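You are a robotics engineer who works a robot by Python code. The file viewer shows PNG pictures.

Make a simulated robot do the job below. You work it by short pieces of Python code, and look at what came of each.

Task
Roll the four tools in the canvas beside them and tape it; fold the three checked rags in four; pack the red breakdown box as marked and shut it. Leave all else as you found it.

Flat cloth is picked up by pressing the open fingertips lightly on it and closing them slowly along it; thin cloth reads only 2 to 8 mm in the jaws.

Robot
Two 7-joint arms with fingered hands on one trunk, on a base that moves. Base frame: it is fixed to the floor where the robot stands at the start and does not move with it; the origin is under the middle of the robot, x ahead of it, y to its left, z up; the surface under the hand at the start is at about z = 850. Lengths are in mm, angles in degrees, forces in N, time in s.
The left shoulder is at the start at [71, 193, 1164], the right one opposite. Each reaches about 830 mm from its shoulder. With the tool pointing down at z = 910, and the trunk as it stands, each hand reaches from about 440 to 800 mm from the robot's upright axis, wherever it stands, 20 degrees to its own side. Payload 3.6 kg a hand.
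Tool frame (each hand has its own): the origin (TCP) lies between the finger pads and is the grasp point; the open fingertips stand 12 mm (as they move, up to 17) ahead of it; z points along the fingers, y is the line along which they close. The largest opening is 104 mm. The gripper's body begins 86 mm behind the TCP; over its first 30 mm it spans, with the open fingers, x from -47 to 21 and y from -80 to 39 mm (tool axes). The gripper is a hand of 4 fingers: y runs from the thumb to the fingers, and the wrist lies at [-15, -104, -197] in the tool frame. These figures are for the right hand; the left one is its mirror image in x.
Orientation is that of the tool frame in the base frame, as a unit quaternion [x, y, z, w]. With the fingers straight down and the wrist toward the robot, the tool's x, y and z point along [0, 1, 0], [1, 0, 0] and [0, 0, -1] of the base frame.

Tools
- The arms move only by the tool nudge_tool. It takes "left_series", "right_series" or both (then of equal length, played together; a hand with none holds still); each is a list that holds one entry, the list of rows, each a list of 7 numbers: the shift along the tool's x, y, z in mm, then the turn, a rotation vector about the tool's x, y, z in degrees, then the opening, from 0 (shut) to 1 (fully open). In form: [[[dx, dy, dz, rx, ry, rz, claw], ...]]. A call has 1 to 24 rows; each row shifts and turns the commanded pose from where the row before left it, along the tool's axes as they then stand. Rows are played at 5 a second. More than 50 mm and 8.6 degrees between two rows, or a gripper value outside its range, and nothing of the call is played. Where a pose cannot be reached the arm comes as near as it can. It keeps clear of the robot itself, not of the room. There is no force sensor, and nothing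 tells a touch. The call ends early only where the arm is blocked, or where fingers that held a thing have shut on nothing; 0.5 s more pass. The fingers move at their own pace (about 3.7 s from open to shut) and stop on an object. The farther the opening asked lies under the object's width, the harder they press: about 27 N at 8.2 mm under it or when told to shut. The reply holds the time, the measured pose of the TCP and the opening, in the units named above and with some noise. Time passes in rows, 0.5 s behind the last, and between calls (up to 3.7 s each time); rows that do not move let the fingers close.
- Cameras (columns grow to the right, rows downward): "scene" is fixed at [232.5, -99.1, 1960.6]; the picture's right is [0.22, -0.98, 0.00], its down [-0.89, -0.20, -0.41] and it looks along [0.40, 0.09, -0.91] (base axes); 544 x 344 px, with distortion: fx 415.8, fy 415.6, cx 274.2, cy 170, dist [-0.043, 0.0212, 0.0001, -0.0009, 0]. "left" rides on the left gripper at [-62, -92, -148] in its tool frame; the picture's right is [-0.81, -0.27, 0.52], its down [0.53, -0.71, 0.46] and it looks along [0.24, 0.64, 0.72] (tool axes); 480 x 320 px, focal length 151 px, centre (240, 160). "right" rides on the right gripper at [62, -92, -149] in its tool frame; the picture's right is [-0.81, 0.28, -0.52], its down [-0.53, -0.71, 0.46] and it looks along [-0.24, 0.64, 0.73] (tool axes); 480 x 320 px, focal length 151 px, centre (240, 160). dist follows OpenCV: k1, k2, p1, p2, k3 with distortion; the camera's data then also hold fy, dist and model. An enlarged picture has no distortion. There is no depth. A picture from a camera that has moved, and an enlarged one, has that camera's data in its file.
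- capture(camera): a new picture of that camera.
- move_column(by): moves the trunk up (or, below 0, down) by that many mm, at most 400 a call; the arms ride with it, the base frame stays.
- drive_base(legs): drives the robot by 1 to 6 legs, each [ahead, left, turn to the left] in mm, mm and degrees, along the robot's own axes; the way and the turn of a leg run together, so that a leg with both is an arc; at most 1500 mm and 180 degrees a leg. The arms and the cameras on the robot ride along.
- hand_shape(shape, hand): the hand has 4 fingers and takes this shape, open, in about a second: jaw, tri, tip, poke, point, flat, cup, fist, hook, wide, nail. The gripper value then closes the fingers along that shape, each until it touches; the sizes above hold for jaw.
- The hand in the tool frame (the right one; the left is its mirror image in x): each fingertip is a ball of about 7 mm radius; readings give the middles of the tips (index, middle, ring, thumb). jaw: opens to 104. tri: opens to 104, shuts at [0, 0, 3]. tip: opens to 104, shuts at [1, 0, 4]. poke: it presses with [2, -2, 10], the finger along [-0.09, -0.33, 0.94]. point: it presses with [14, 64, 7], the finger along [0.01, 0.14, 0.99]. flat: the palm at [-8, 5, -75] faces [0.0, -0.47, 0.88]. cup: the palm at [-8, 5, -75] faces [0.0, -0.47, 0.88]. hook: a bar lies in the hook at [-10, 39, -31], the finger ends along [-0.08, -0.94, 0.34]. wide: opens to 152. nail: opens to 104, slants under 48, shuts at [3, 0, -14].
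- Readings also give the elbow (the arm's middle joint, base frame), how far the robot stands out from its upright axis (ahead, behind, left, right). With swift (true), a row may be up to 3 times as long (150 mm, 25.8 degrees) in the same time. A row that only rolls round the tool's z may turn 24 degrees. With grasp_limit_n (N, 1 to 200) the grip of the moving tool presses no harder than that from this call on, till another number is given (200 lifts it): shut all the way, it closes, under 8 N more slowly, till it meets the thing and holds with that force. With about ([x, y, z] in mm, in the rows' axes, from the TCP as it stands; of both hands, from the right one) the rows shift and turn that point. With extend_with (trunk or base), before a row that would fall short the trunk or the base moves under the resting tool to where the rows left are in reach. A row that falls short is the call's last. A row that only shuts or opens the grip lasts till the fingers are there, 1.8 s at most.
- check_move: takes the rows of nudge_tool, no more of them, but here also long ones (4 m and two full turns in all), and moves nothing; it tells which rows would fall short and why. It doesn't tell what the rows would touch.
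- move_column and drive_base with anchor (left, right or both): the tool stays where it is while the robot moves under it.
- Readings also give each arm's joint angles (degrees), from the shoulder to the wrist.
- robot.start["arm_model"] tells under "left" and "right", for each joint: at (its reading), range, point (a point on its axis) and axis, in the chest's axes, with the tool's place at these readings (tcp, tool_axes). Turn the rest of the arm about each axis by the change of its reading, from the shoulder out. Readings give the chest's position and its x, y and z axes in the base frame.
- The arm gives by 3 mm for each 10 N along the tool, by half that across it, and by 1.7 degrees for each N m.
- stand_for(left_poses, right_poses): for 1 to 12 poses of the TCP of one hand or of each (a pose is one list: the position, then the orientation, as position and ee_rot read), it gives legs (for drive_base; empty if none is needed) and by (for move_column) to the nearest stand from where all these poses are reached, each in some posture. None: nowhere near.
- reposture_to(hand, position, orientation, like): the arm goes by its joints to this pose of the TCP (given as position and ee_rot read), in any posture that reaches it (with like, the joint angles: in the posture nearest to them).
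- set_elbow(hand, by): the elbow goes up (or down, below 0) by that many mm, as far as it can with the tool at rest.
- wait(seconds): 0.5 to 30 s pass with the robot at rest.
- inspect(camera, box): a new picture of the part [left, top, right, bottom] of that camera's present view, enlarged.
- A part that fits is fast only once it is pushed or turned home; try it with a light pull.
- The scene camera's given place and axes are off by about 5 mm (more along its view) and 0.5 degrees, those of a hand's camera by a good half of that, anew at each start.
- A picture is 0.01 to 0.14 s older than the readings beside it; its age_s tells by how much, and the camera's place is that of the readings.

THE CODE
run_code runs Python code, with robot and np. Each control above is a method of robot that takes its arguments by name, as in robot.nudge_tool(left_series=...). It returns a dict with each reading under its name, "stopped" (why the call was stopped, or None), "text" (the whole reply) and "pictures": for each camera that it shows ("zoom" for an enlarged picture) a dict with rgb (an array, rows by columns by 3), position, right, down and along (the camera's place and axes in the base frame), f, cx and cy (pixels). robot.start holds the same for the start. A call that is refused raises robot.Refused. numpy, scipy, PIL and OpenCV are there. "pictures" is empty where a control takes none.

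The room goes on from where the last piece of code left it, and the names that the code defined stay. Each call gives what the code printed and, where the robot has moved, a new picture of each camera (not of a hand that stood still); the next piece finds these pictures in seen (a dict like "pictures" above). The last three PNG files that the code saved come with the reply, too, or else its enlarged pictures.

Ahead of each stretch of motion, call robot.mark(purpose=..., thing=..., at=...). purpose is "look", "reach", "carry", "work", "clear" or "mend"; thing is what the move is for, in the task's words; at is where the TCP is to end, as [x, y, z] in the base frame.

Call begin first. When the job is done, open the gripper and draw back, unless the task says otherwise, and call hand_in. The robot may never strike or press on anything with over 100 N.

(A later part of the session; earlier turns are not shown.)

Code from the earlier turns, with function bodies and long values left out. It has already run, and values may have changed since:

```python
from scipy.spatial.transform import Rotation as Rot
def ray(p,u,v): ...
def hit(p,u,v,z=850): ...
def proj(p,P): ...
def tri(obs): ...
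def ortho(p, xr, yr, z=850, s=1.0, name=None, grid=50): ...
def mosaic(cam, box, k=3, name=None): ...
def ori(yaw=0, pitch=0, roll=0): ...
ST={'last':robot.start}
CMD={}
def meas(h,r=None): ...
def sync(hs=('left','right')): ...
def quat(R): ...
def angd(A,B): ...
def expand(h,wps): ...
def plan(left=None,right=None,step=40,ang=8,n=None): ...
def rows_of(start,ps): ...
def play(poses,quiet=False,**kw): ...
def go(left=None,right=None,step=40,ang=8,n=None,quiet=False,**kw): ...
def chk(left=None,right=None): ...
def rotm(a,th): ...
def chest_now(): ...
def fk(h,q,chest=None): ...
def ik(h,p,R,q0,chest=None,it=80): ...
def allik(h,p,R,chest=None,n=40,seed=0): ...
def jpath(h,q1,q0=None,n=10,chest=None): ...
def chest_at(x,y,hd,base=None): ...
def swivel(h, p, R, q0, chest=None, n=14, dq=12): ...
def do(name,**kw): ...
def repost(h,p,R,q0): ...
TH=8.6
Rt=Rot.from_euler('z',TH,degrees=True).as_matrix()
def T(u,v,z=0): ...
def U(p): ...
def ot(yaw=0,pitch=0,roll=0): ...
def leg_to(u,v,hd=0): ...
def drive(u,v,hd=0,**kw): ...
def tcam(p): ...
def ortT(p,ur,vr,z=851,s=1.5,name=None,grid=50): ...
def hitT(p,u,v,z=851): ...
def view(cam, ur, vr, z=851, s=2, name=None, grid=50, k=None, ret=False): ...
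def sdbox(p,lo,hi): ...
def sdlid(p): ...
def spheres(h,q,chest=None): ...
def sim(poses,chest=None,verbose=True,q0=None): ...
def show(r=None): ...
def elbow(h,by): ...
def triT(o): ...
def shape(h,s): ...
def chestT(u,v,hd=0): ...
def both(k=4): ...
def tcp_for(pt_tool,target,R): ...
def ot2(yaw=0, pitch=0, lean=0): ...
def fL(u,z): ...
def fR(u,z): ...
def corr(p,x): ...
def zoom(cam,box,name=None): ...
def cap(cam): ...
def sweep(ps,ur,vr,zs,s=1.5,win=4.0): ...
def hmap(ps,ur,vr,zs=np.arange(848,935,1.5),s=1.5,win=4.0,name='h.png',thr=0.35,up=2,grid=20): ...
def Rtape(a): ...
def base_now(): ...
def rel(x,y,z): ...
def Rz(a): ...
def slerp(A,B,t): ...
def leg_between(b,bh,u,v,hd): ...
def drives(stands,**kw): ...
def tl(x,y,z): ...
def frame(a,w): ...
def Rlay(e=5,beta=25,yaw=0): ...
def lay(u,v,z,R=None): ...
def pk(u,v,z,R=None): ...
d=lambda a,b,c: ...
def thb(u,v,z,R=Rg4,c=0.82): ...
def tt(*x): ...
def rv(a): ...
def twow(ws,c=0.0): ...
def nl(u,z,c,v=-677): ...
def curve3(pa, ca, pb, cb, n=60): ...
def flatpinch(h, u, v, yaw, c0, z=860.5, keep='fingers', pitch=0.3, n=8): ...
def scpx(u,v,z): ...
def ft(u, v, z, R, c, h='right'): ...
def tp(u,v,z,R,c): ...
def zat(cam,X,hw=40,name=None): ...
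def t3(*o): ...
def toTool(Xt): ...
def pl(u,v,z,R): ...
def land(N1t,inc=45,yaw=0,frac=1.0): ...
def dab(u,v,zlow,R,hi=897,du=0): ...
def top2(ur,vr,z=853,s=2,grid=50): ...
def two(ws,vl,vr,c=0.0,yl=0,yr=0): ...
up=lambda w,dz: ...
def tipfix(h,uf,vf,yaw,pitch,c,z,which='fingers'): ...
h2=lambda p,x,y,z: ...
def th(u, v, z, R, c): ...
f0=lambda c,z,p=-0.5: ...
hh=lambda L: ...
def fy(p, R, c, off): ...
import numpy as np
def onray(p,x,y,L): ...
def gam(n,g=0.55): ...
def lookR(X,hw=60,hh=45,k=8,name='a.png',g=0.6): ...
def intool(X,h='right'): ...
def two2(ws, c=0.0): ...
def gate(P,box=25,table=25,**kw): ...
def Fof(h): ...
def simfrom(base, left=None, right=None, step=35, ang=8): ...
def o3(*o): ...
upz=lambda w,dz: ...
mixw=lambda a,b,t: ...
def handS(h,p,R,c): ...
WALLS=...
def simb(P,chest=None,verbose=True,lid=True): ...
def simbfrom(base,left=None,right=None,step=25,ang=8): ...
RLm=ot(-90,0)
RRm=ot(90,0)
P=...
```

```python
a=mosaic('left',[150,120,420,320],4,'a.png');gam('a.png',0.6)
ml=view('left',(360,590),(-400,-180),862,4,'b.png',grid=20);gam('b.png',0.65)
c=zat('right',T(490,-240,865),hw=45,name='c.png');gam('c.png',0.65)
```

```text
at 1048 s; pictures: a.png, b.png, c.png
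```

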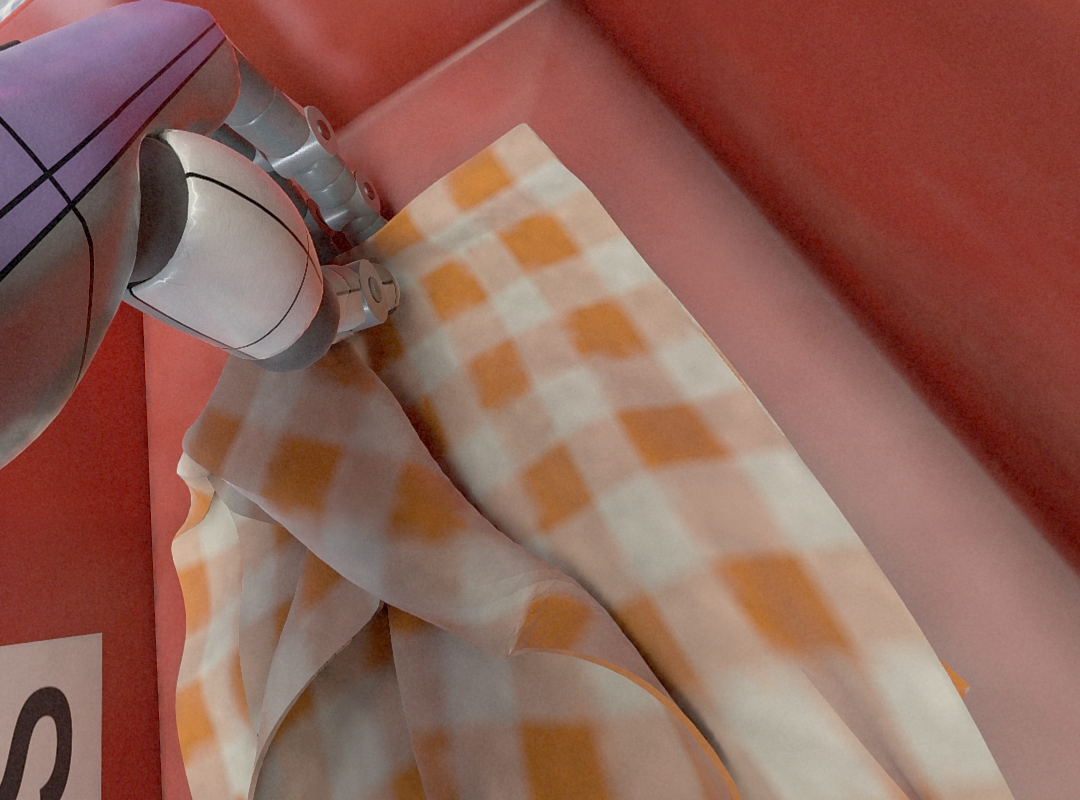

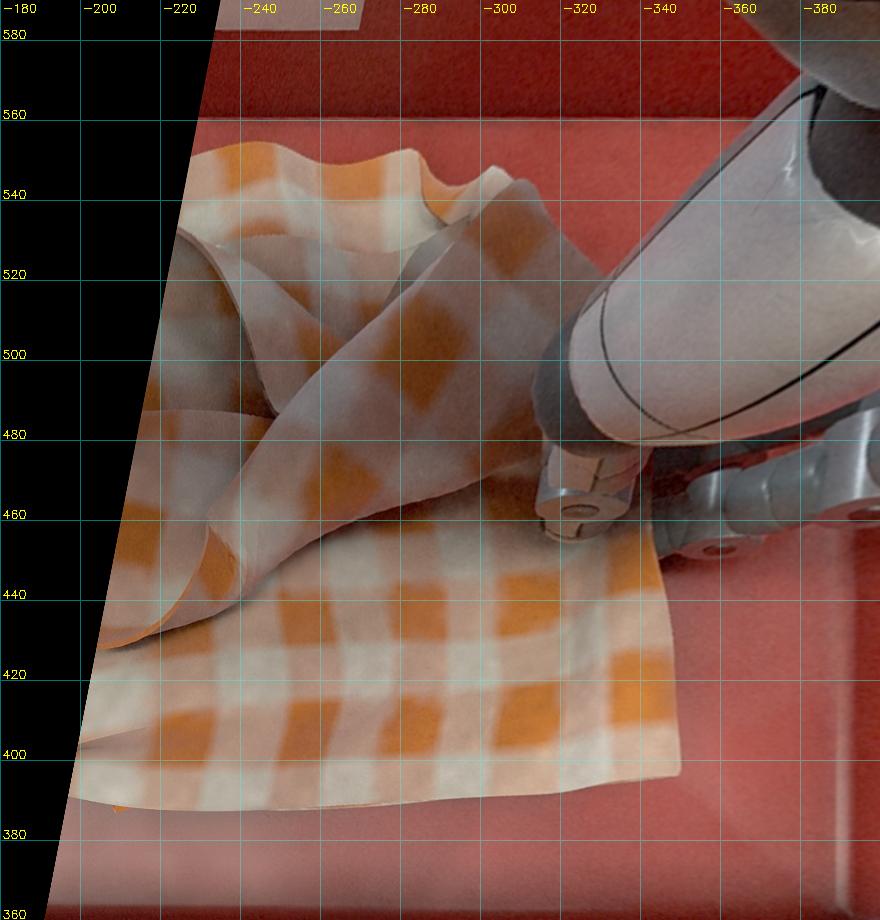

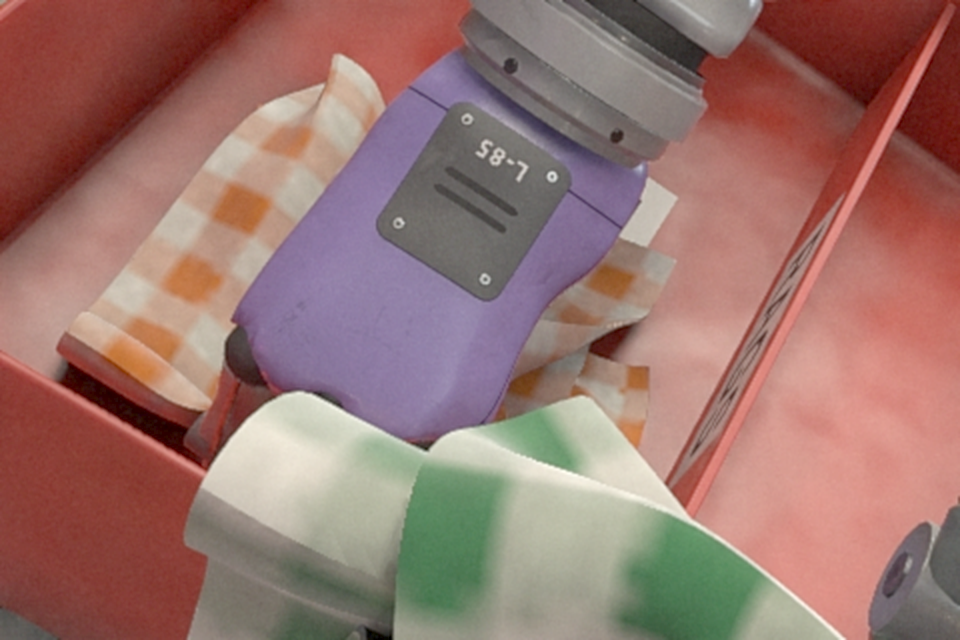

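```python
robot.mark(purpose='clear',thing='orange checked rag',at=[float(x) for x in T(470,-290,985)])
P=plan(left=[(T(461,-333,874),RLm,0.22),(T(462,-333,905),RLm,0.22),(T(470,-290,985),ot(-85,6),0.22)],n=[5,2,5])
if simb(P): play(P)
a=mosaic('left',[190,100,420,320],4,'a.png');gam('a.png',0.6)
ml=view('left',(360,590),(-400,-140),862,4,'b.png',grid=20);gam('b.png',0.65)
c=zat('right',T(480,-250,865),hw=40,name='c.png');gam('c.png',0.65)
```

```text
left rows 12 fail None {'front': (45, 'cam', 0), 'left': (50, 'forearm', 4), 'right': (16, 'pip', 6)} q [106.  62. -75. 139.  96. -55. -10.] elb [ 380.  107. 1134.]
arm-arm 211 OK
left uv [ 469.82 -289.31  985.7 ] err [-0.18  0.69  0.7 ] 0.3 w 23.1 q [106  62 -74 139  96 -55 -10] elb [ 380.18  106.35 1134.  ]
right uv [ 568.08 -504.93 1159.8 ] err [ 0.07  0.49 -0.1 ] 0.1 w 7.3 q [135  56 -75 100 128 -86 -36] elb [ 391.27 -783.32 1226.  ]
t 1051.2 base [ 133.41 -344.32] 0.0 chest [ 189.37 -346.11 1173.6 ] stopped None
at 1051 s; pictures: scene, left, a.png, b.png, c.png
```

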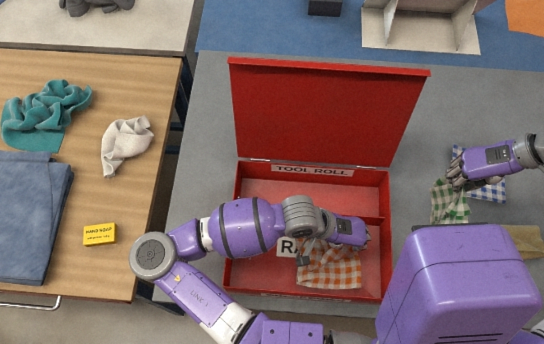

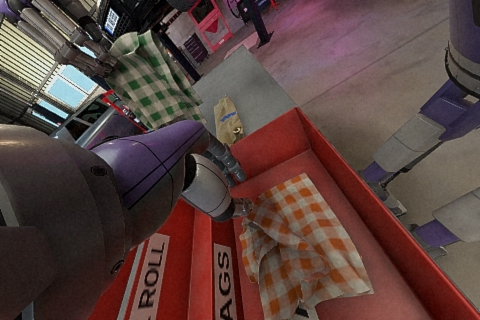

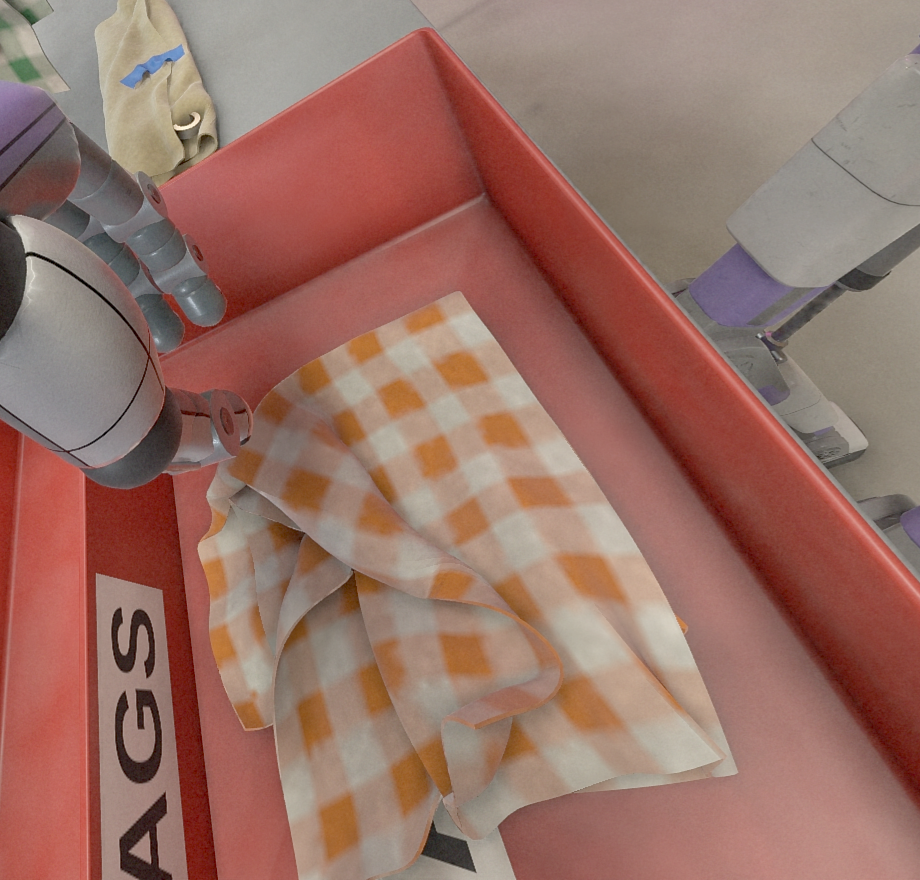

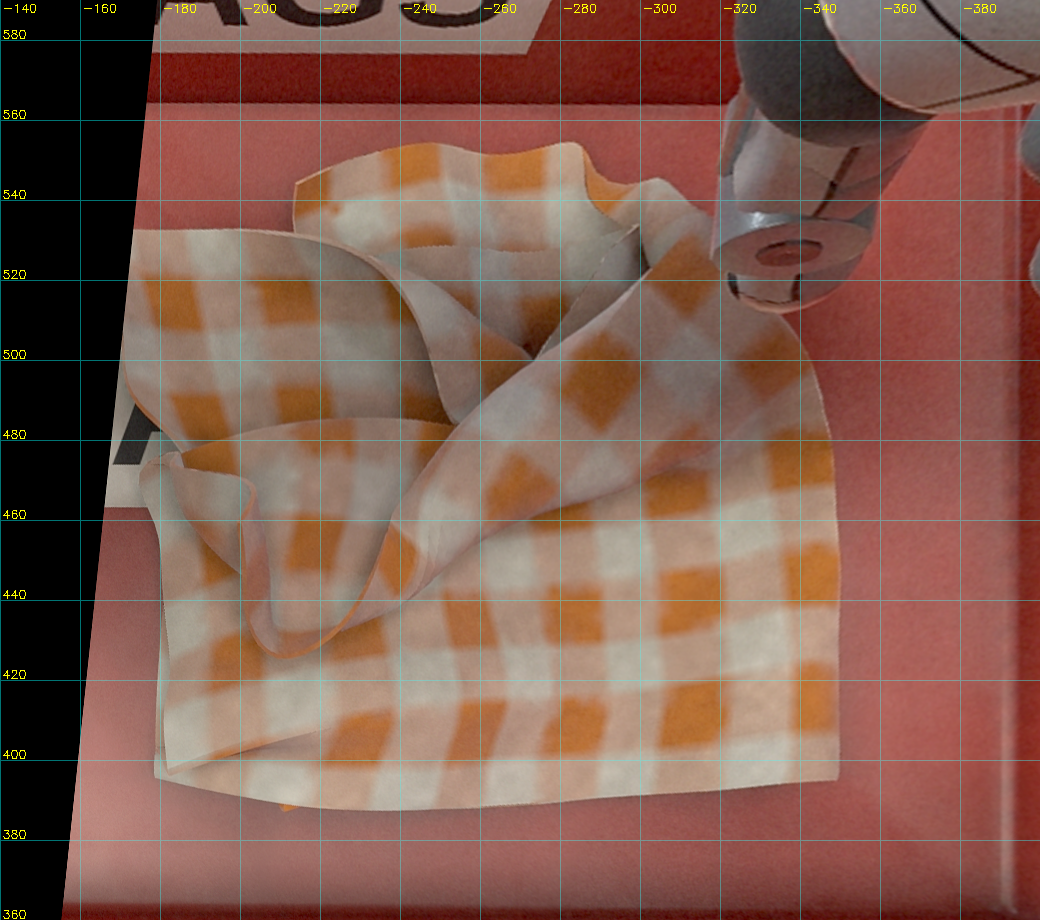

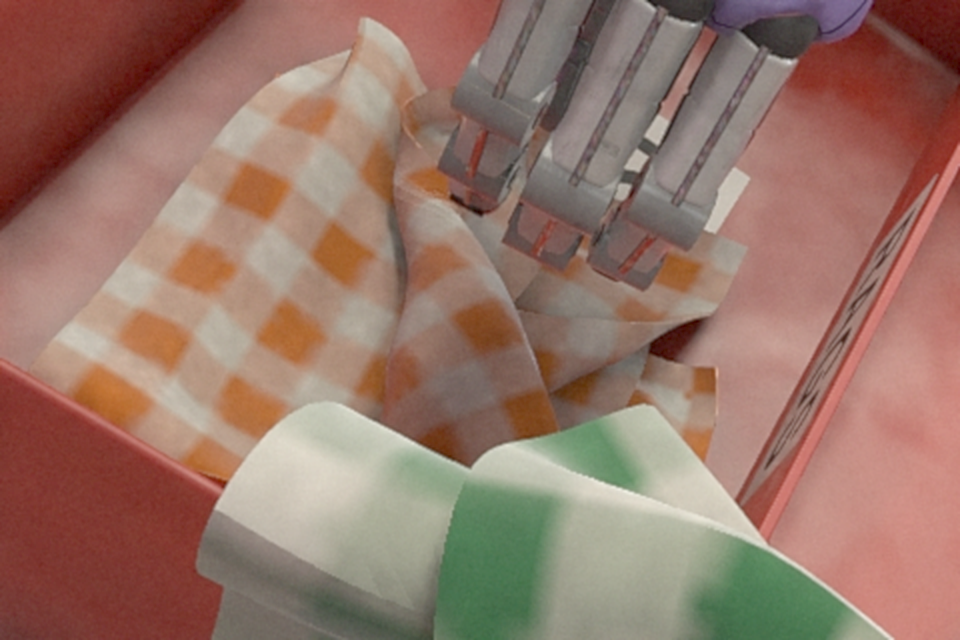

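```python
def t_ac(pa,pc): 
    X,e=triT([(a,*pa),(c,pc[0]/2-.25,pc[1]/2-.25)]);return np.round(X),e
print(U(a['position']),U(c['position']))
print('L1 corner',t_ac((245,728),(717,367)))
print('sq near L4 corner',t_ac((452,585),(428,183)))
print('L4 sq2',t_ac((378,515),(438,265)))
print('L4 sq3',t_ac((305,487),(485,325)))
print('L4 sq4',t_ac((248,463),(530,420)))
print('curl',t_ac((560,680),(403,110)))
print('near top corner',t_ac((735,772),(362,20)))
print('L3 sq',t_ac((340,830),(682,275)))
print('L3 crest',t_ac((280,650),(715,315)),t_ac((275,690),(715,315)),t_ac((300,615),(640,322)),t_ac((350,575),(520,312)))
ms=view('scene',(360,590),(-400,-120),862,4,'b.png',grid=20);gam('b.png',0.65)
c2=zat('right',T(500,-235,870),hw=22,name='c.png');gam('c.png',0.65)
a2=zat('left',T(490,-225,875),hw=55,name='a.png');gam('a.png',0.6)
```

```text
[ 398.77 -188.1  1123.52] [ 506.22 -596.3  1308.1 ]
L1 corner (array([ 541., -214.,  867.]), array([0.3, 0.3]))
sq near L4 corner (array([ 443., -234.,  890.]), array([0.4, 0.4]))
L4 sq2 (array([ 459., -260.,  893.]), array([0.2, 0.2]))
L4 sq3 (array([ 480., -276.,  902.]), array([0.4, 0.4]))
L4 sq4 (array([ 503., -294.,  900.]), array([0.3, 0.3]))
curl (array([ 425., -205.,  879.]), array([1.7, 1.7]))
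near top corner (array([ 396., -179.,  874.]), array([0.2, 0.2]))
L3 sq (array([ 517., -182.,  859.]), array([1.1, 1.1]))
L3 crest (array([ 521., -226.,  893.]), array([12., 12.])) (array([ 525., -218.,  886.]), array([8., 8.])) (array([ 507., -237.,  888.]), array([7.3, 7.3])) (array([ 482., -248.,  879.]), array([1.8, 1.8]))
at 1051 s; pictures: b.png, c.png, a.png
```

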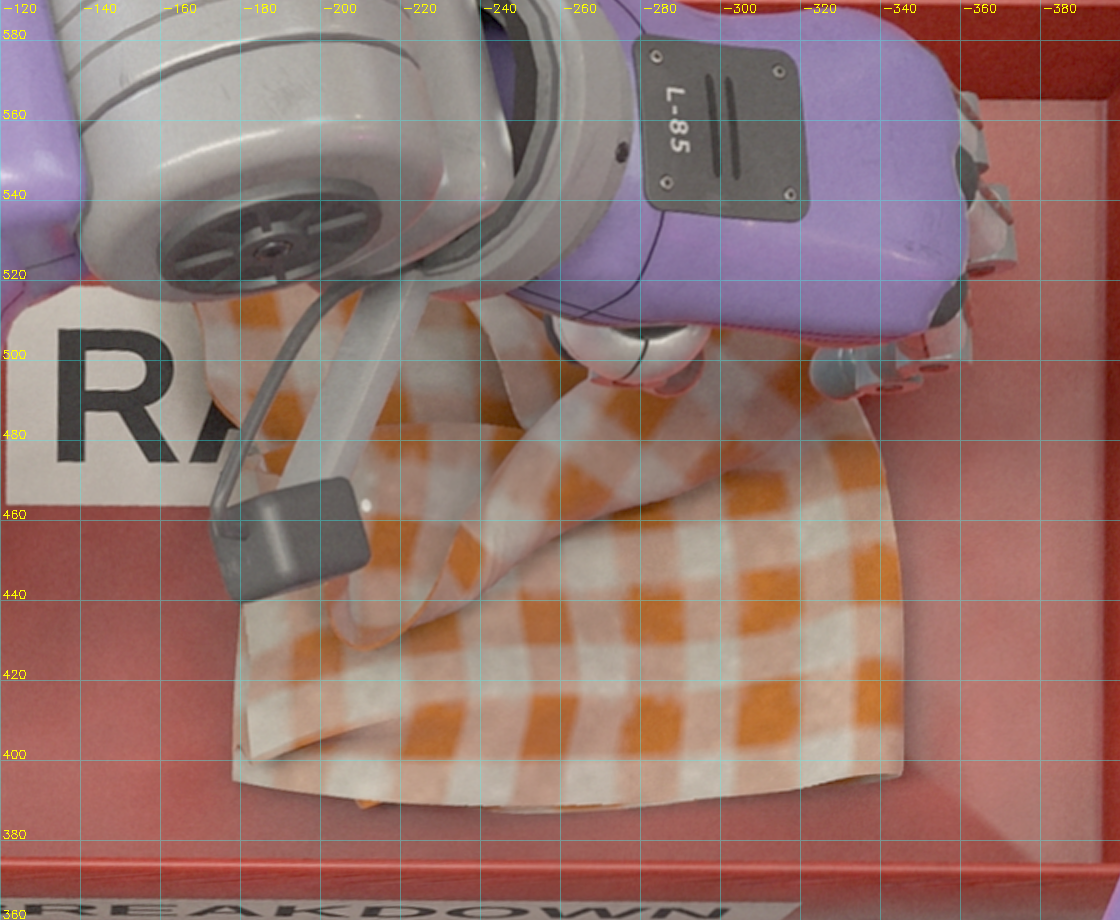

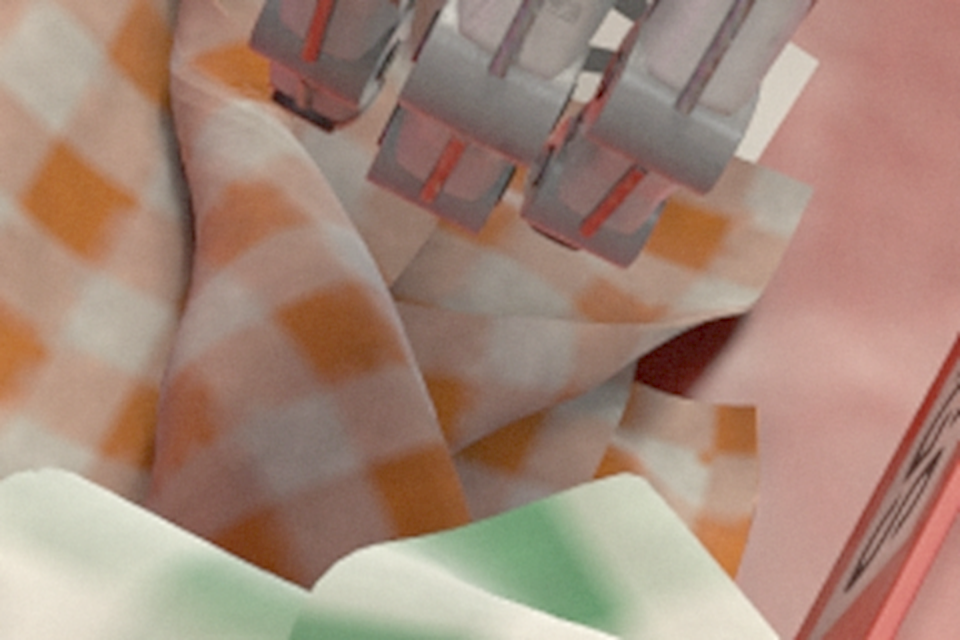

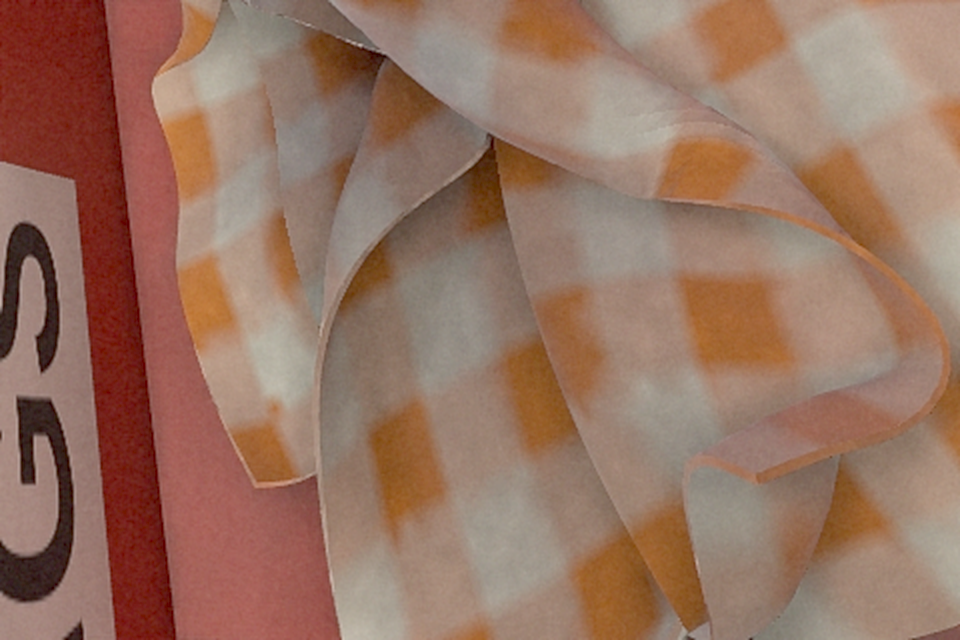

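```python
robot.mark(purpose='mend',thing='orange checked rag',at=[float(x) for x in T(447,-203,882)])
P=plan(left=[(T(450,-205,925),ot(-90,0),0.28)],step=22)
if simb(P): play(P)
a3=zat('left',T(460,-215,880),hw=55,name='a.png');gam('a.png',0.6)
c3=zat('right',T(480,-240,870),hw=25,name='c.png');gam('c.png',0.65)
print(np.round(hitT(a2,757/2,482/2,885)),np.round(hitT(a2,690/2,465/2,885)))
```

```text
left rows 5 fail None {} q [ 98.  76. -78. 139. 100. -56. -33.] elb [ 308.  142. 1134.]
arm-arm 231 OK
left uv [ 449.51 -203.61  925.3 ] err [-0.49  1.39  0.3 ] 0.3 w 29.2 q [ 97  77 -76 139 100 -56 -34] elb [ 304.81  143.03 1133.  ]
right uv [ 568.   -504.81 1159.9 ] err [-0.01  0.61  0.  ] 0.0 w 7.3 q [135  56 -75 100 128 -86 -36] elb [ 391.27 -783.32 1226.  ]
t 1052.6 base [ 133.41 -344.32] 0.0 chest [ 189.3 -345.9 1173.6] stopped None
[ 455. -197.  885.] [ 463. -201.  885.]
at 1053 s; pictures: scene, left, a.png, c.png
```

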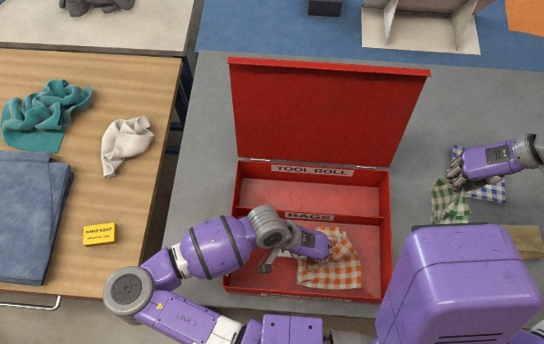

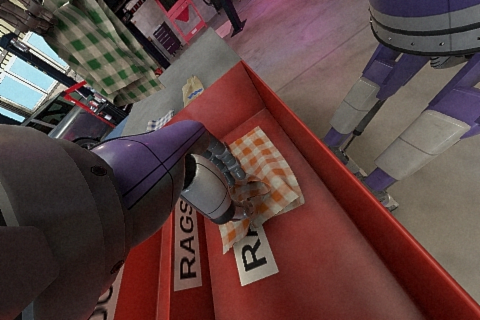

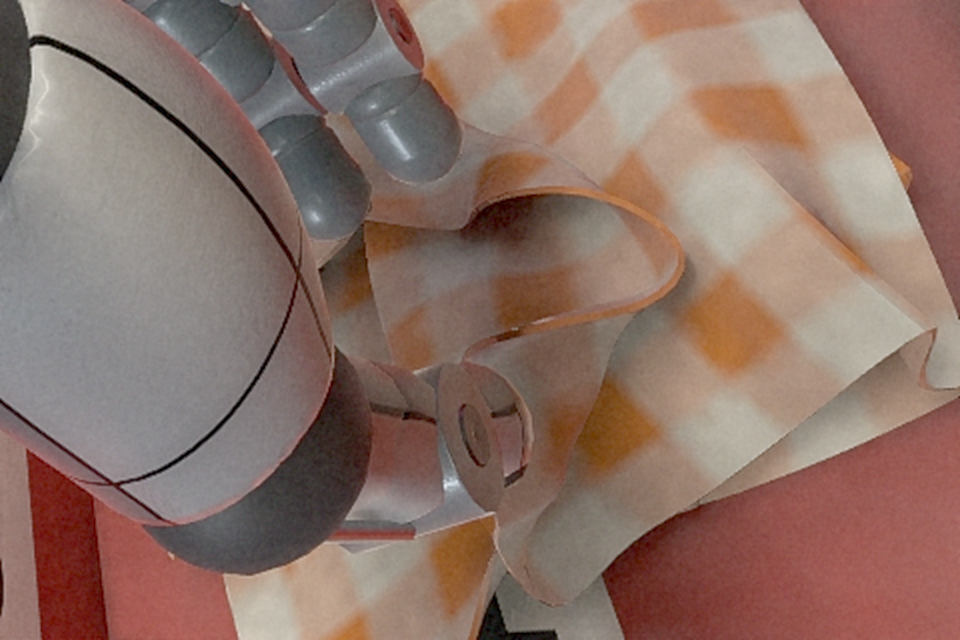

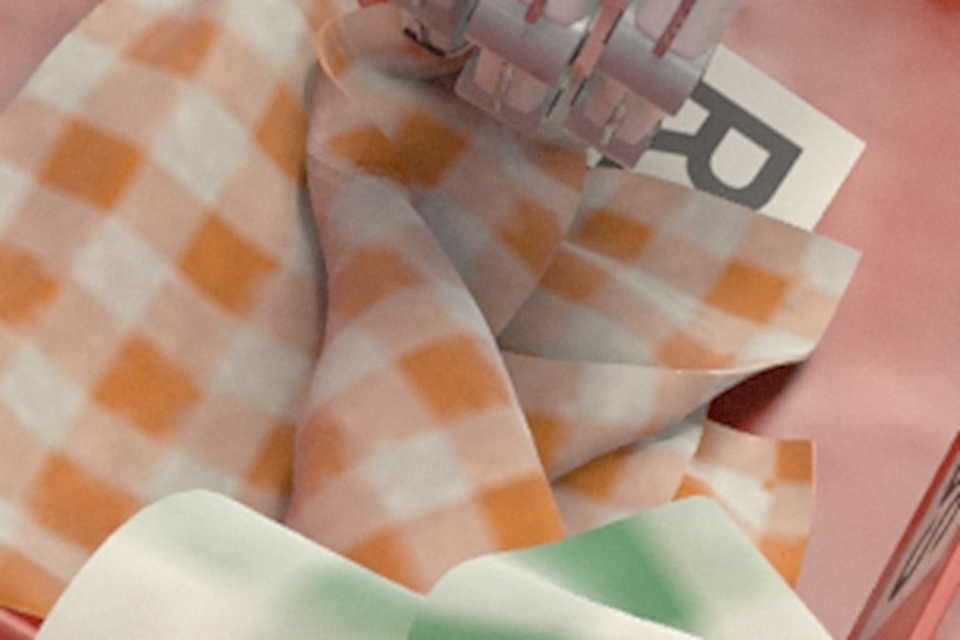

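```python
for nm,p2,p3 in [('corner',(757,482),(520,332)),('bend',(690,465),(468,355)),('curl',(947,355),(684,262)),('curl2',(890,432),(632,308)),('kink',(655,198),(472,215)),('foldend',(700,625),(497,530)),('sq in',(735,320),(535,295))]:
    print(nm,t3((a2,*p2),(a3,*p3)))
print('L3 corner',np.round(hitT(c3,862/2,253/2,856)))
```

```text
corner (array([ 448.27, -197.13,  905.56]), array([2.1, 2.1]))
bend (array([ 457.79, -200.24,  901.52]), array([1.1, 1.1]))
curl (array([ 424.7 , -205.68,  882.44]), array([0.4, 0.4]))
curl2 (array([ 434.04, -199.18,  890.59]), array([1., 1.]))
kink (array([ 454.64, -232.44,  884.15]), array([0.3, 0.3]))
foldend (array([ 472.14, -184.72,  875.28]), array([0.1, 0.1]))
sq in (array([ 451.05, -215.9 ,  878.36]), array([0.3, 0.3]))
L3 corner [ 532. -151.  856.]
at 1053 s; pictures: none, as the robot has not moved
```

```python
robot.mark(purpose='mend',thing='orange checked rag',at=[float(x) for x in T(508,-245,874)])
Rp=ot2(-70,0,14)
P=plan(left=[(T(490,-232,930),ot2(-76,0,10),0.3),(T(505,-243,905),Rp,0.3),(T(507,-244,874),Rp,0.3)],step=[16,12,8])
if simb(P): play(P)
a3=zat('left',T(500,-240,875),hw=55,name='a.png');gam('a.png',0.6)
c3=zat('right',T(500,-255,870),hw=25,name='c.png');gam('c.png',0.65)
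```

```text
left rows 11 fail 2 {'front': (22, 'cam', 10), 'div': (14, 'dip', 10)} q [ 114.   64. -110.  142.   44.  -45.   19.] elb [ 370.  114. 1142.]
arm-arm 275 NOT OK
at 1053 s; pictures: a.png, c.png
```

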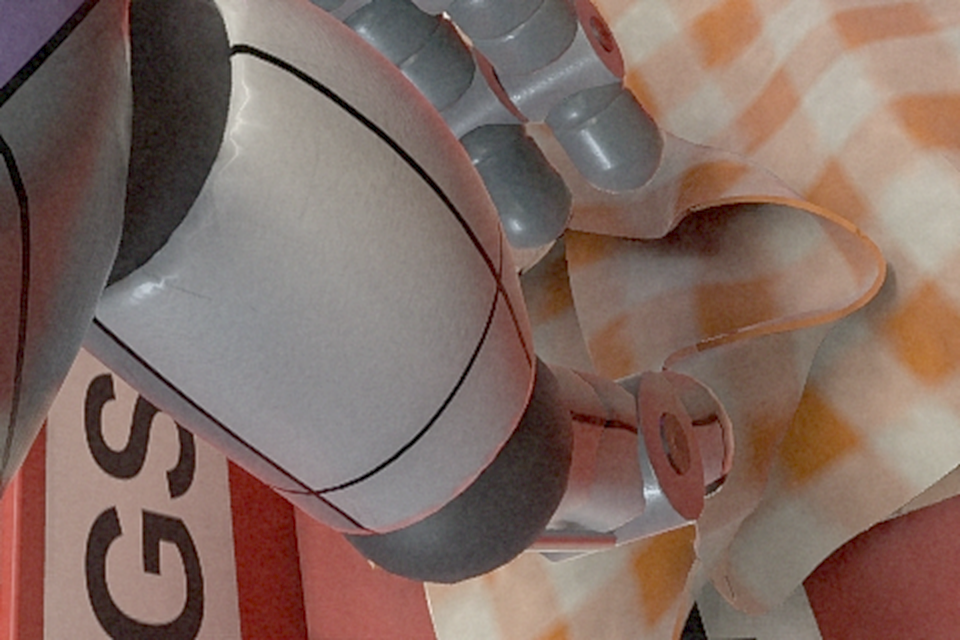

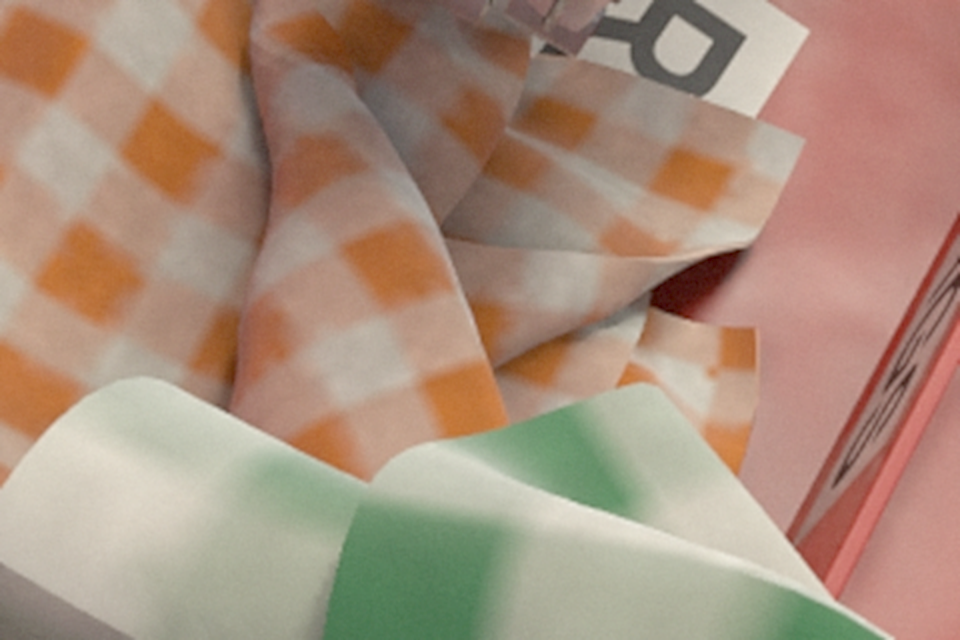

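```python
Rp=ot(-82,0)
P=plan(left=[(T(490,-232,930),ot(-85,0),0.3),(T(508,-243,905),Rp,0.3),(T(510,-244,874),Rp,0.3)],step=[16,12,8])
if simb(P): play(P)
a3=zat('left',T(500,-240,875),hw=55,name='a.png');gam('a.png',0.6)
c3=zat('right',T(500,-255,870),hw=25,name='c.png');gam('c.png',0.65)
```

```text
left rows 11 fail None {'left': (57, 'forearm', 10), 'div': (8, 'pip', 10)} q [ 93.  63. -81. 128.  86. -52. -22.] elb [ 364.  110. 1097.]
arm-arm 274 OK
left uv [ 510.41 -242.96  873.9 ] err [ 0.41  1.04 -0.1 ] 0.2 w 31.1 q [ 95  63 -83 128  86 -51 -22] elb [ 364.66  110.72 1101.  ]
right uv [ 568.08 -504.93 1159.9 ] err [0.07 0.49 0.  ] 0.1 w 7.3 q [135  56 -75 100 128 -86 -36] elb [ 391.27 -783.32 1226.  ]
t 1055.3 base [ 133.41 -344.32] 0.0 chest [ 189.49 -346.03 1173.1 ] stopped None
at 1055 s; pictures: scene, left, a.png, c.png
```

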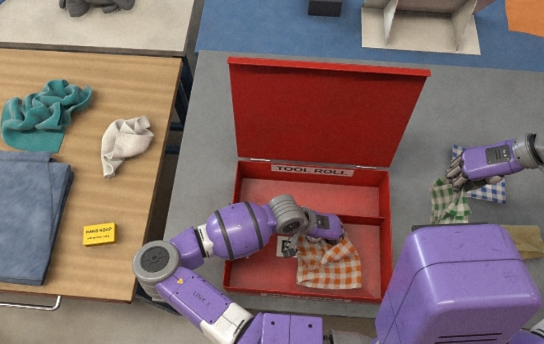

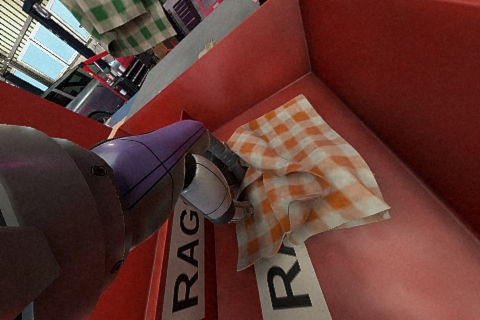

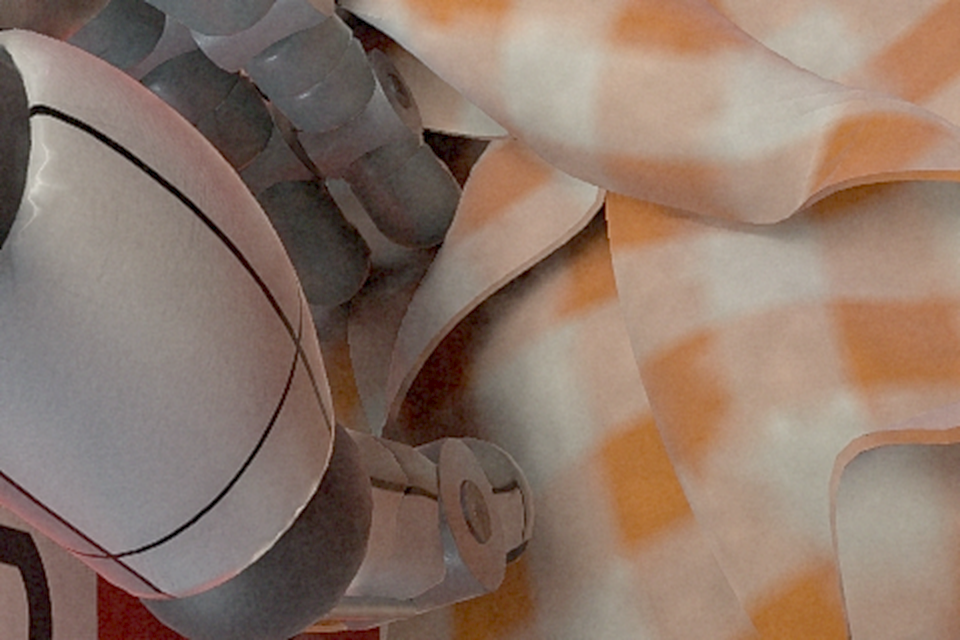

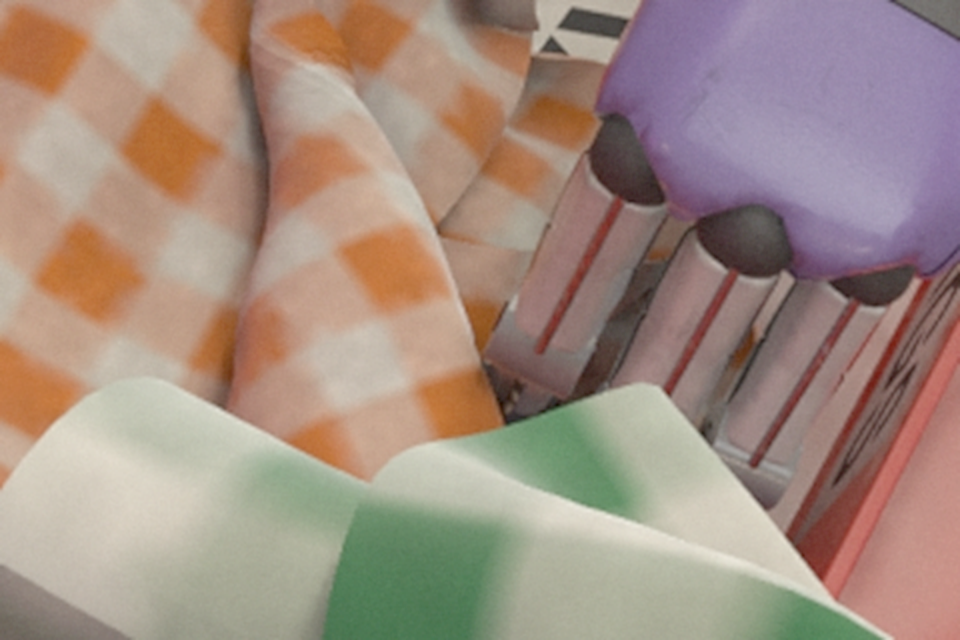

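```python
P=plan(left=[(T(506,-246,874),Rp,0.0),(T(506,-246,874),Rp,0.0)],n=[5,3])
if simb(P): play(P,quiet=True)
P=plan(left=[(T(510,-270,880),ot(-86,0),0.0),(T(514,-305,880),ot(-90,0),0.0)],step=9)
if simb(P): play(P)
a3=mosaic('left',[190,100,420,320],4,'a.png');gam('a.png',0.6)
ml=view('left',(360,590),(-400,-140),862,4,'b.png',grid=20);gam('b.png',0.65)
c3=zat('right',T(490,-255,870),hw=35,name='c.png');gam('c.png',0.65)
```

```text
left rows 8 fail None {'left': (59, 'forearm', 7), 'div': (9, 'pip', 0)} q [ 95.  63. -83. 129.  85. -51. -21.] elb [ 365.  110. 1100.]
arm-arm 297 OK
left rows 7 fail None {'left': (58, 'forearm', 6), 'right': (51, 'pip', 6), 'div': (10, 'pip', 6)} q [ 98.  50. -83. 124.  86. -54. -21.] elb [ 418.   67. 1087.]
arm-arm 248 OK
left uv [ 514.65 -303.87  879.9 ] err [ 0.65  1.13 -0.1 ] 0.6 w 5.0 q [ 98  50 -84 124  87 -54 -21] elb [ 418.6    66.15 1090.  ]
right uv [ 568.18 -504.94 1159.9 ] err [0.17 0.48 0.  ] 0.1 w 7.3 q [135  56 -75 100 128 -86 -36] elb [ 392.25 -783.46 1225.  ]
t 1059.7 base [ 133.4  -344.42] 0.0 chest [ 189.67 -346.15 1172.6 ] stopped None
at 1060 s; pictures: scene, left, a.png, b.png, c.png
```

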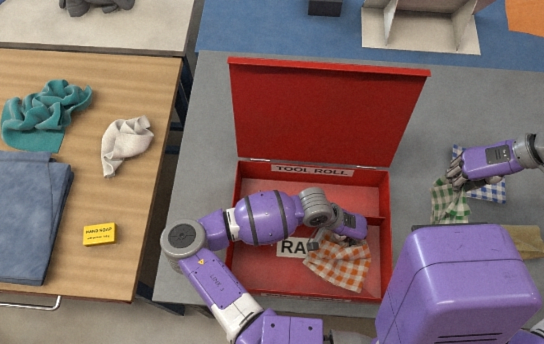

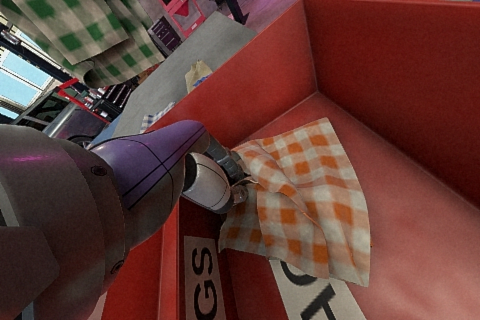

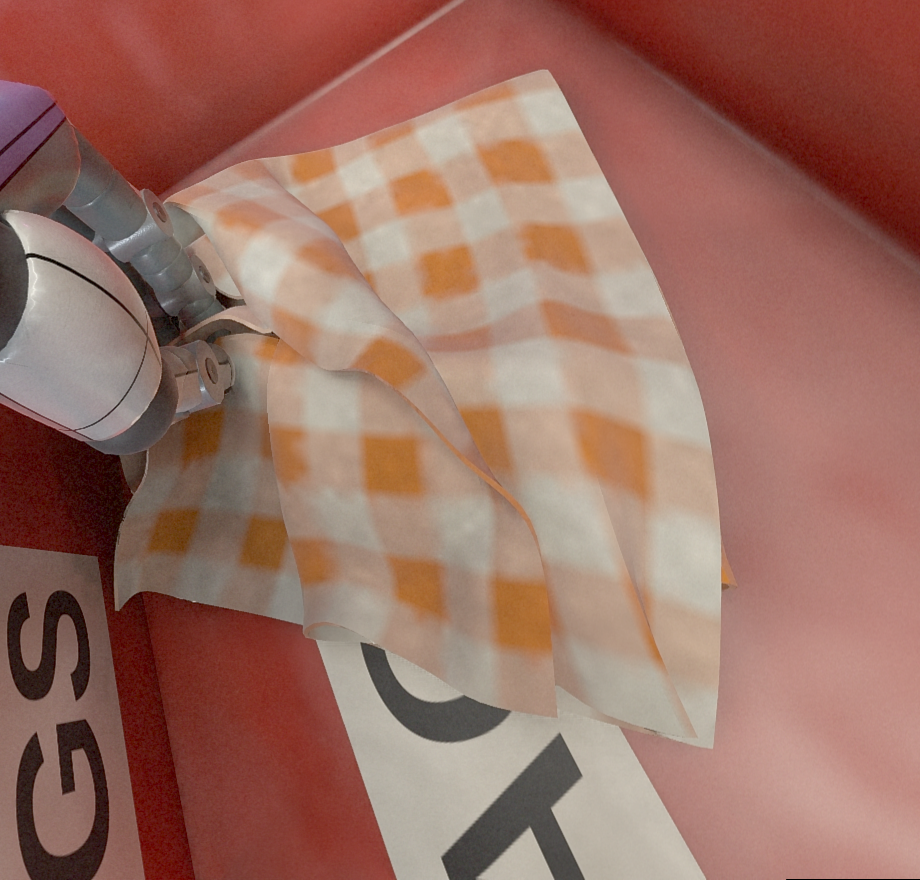

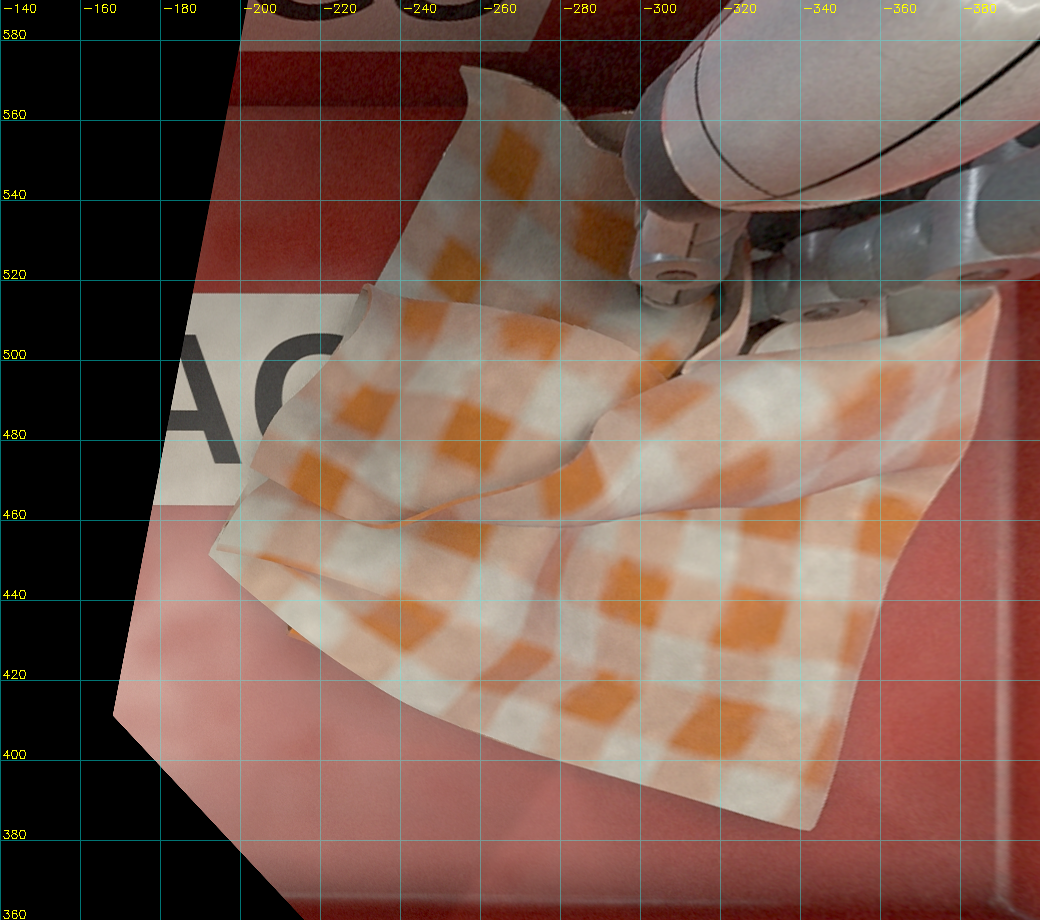

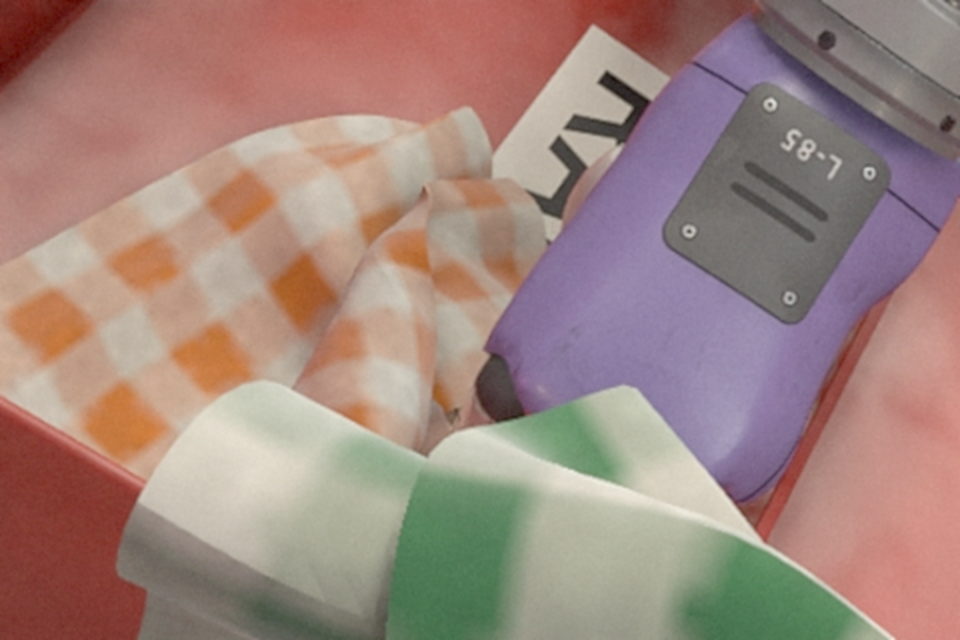

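```python
P=plan(left=[(T(497,-302,878),ot(-84,0),0.0),(T(497,-298,878),ot(-84,0),0.2),(T(497,-298,915),ot(-86,0),0.2),(T(485,-300,975),ot(-90,0),0.25)],n=[3,4,3,3])
if simb(P): play(P)
a=mosaic('left',[190,100,420,320],4,'a.png');gam('a.png',0.6)
ml=view('left',(360,590),(-410,-150),862,4,'b.png',grid=20);gam('b.png',0.65)
c=zat('right',T(490,-275,870),hw=35,name='c.png');gam('c.png',0.65)
```

```text
left rows 13 fail None {'left': (59, 'forearm', 3), 'right': (50, 'pip', 10), 'div': (14, 'pip', 0)} q [108.  53. -77. 133.  97. -62. -13.] elb [ 416.   79. 1133.]
arm-arm 196 OK
left uv [ 485.2  -299.32  975.3 ] err [0.2  0.68 0.3 ] 0.1 w 25.8 q [108  54 -76 133  97 -62 -13] elb [ 415.6    79.75 1133.  ]
right uv [ 568.08 -504.93 1159.8 ] err [ 0.07  0.49 -0.1 ] 0.2 w 7.3 q [135  56 -75 100 128 -86 -36] elb [ 391.28 -783.22 1226.  ]
t 1063.4 base [ 133.41 -344.32] 0.0 chest [ 189.39 -346.01 1173.4 ] stopped None
at 1063 s; pictures: scene, left, a.png, b.png, c.png
```

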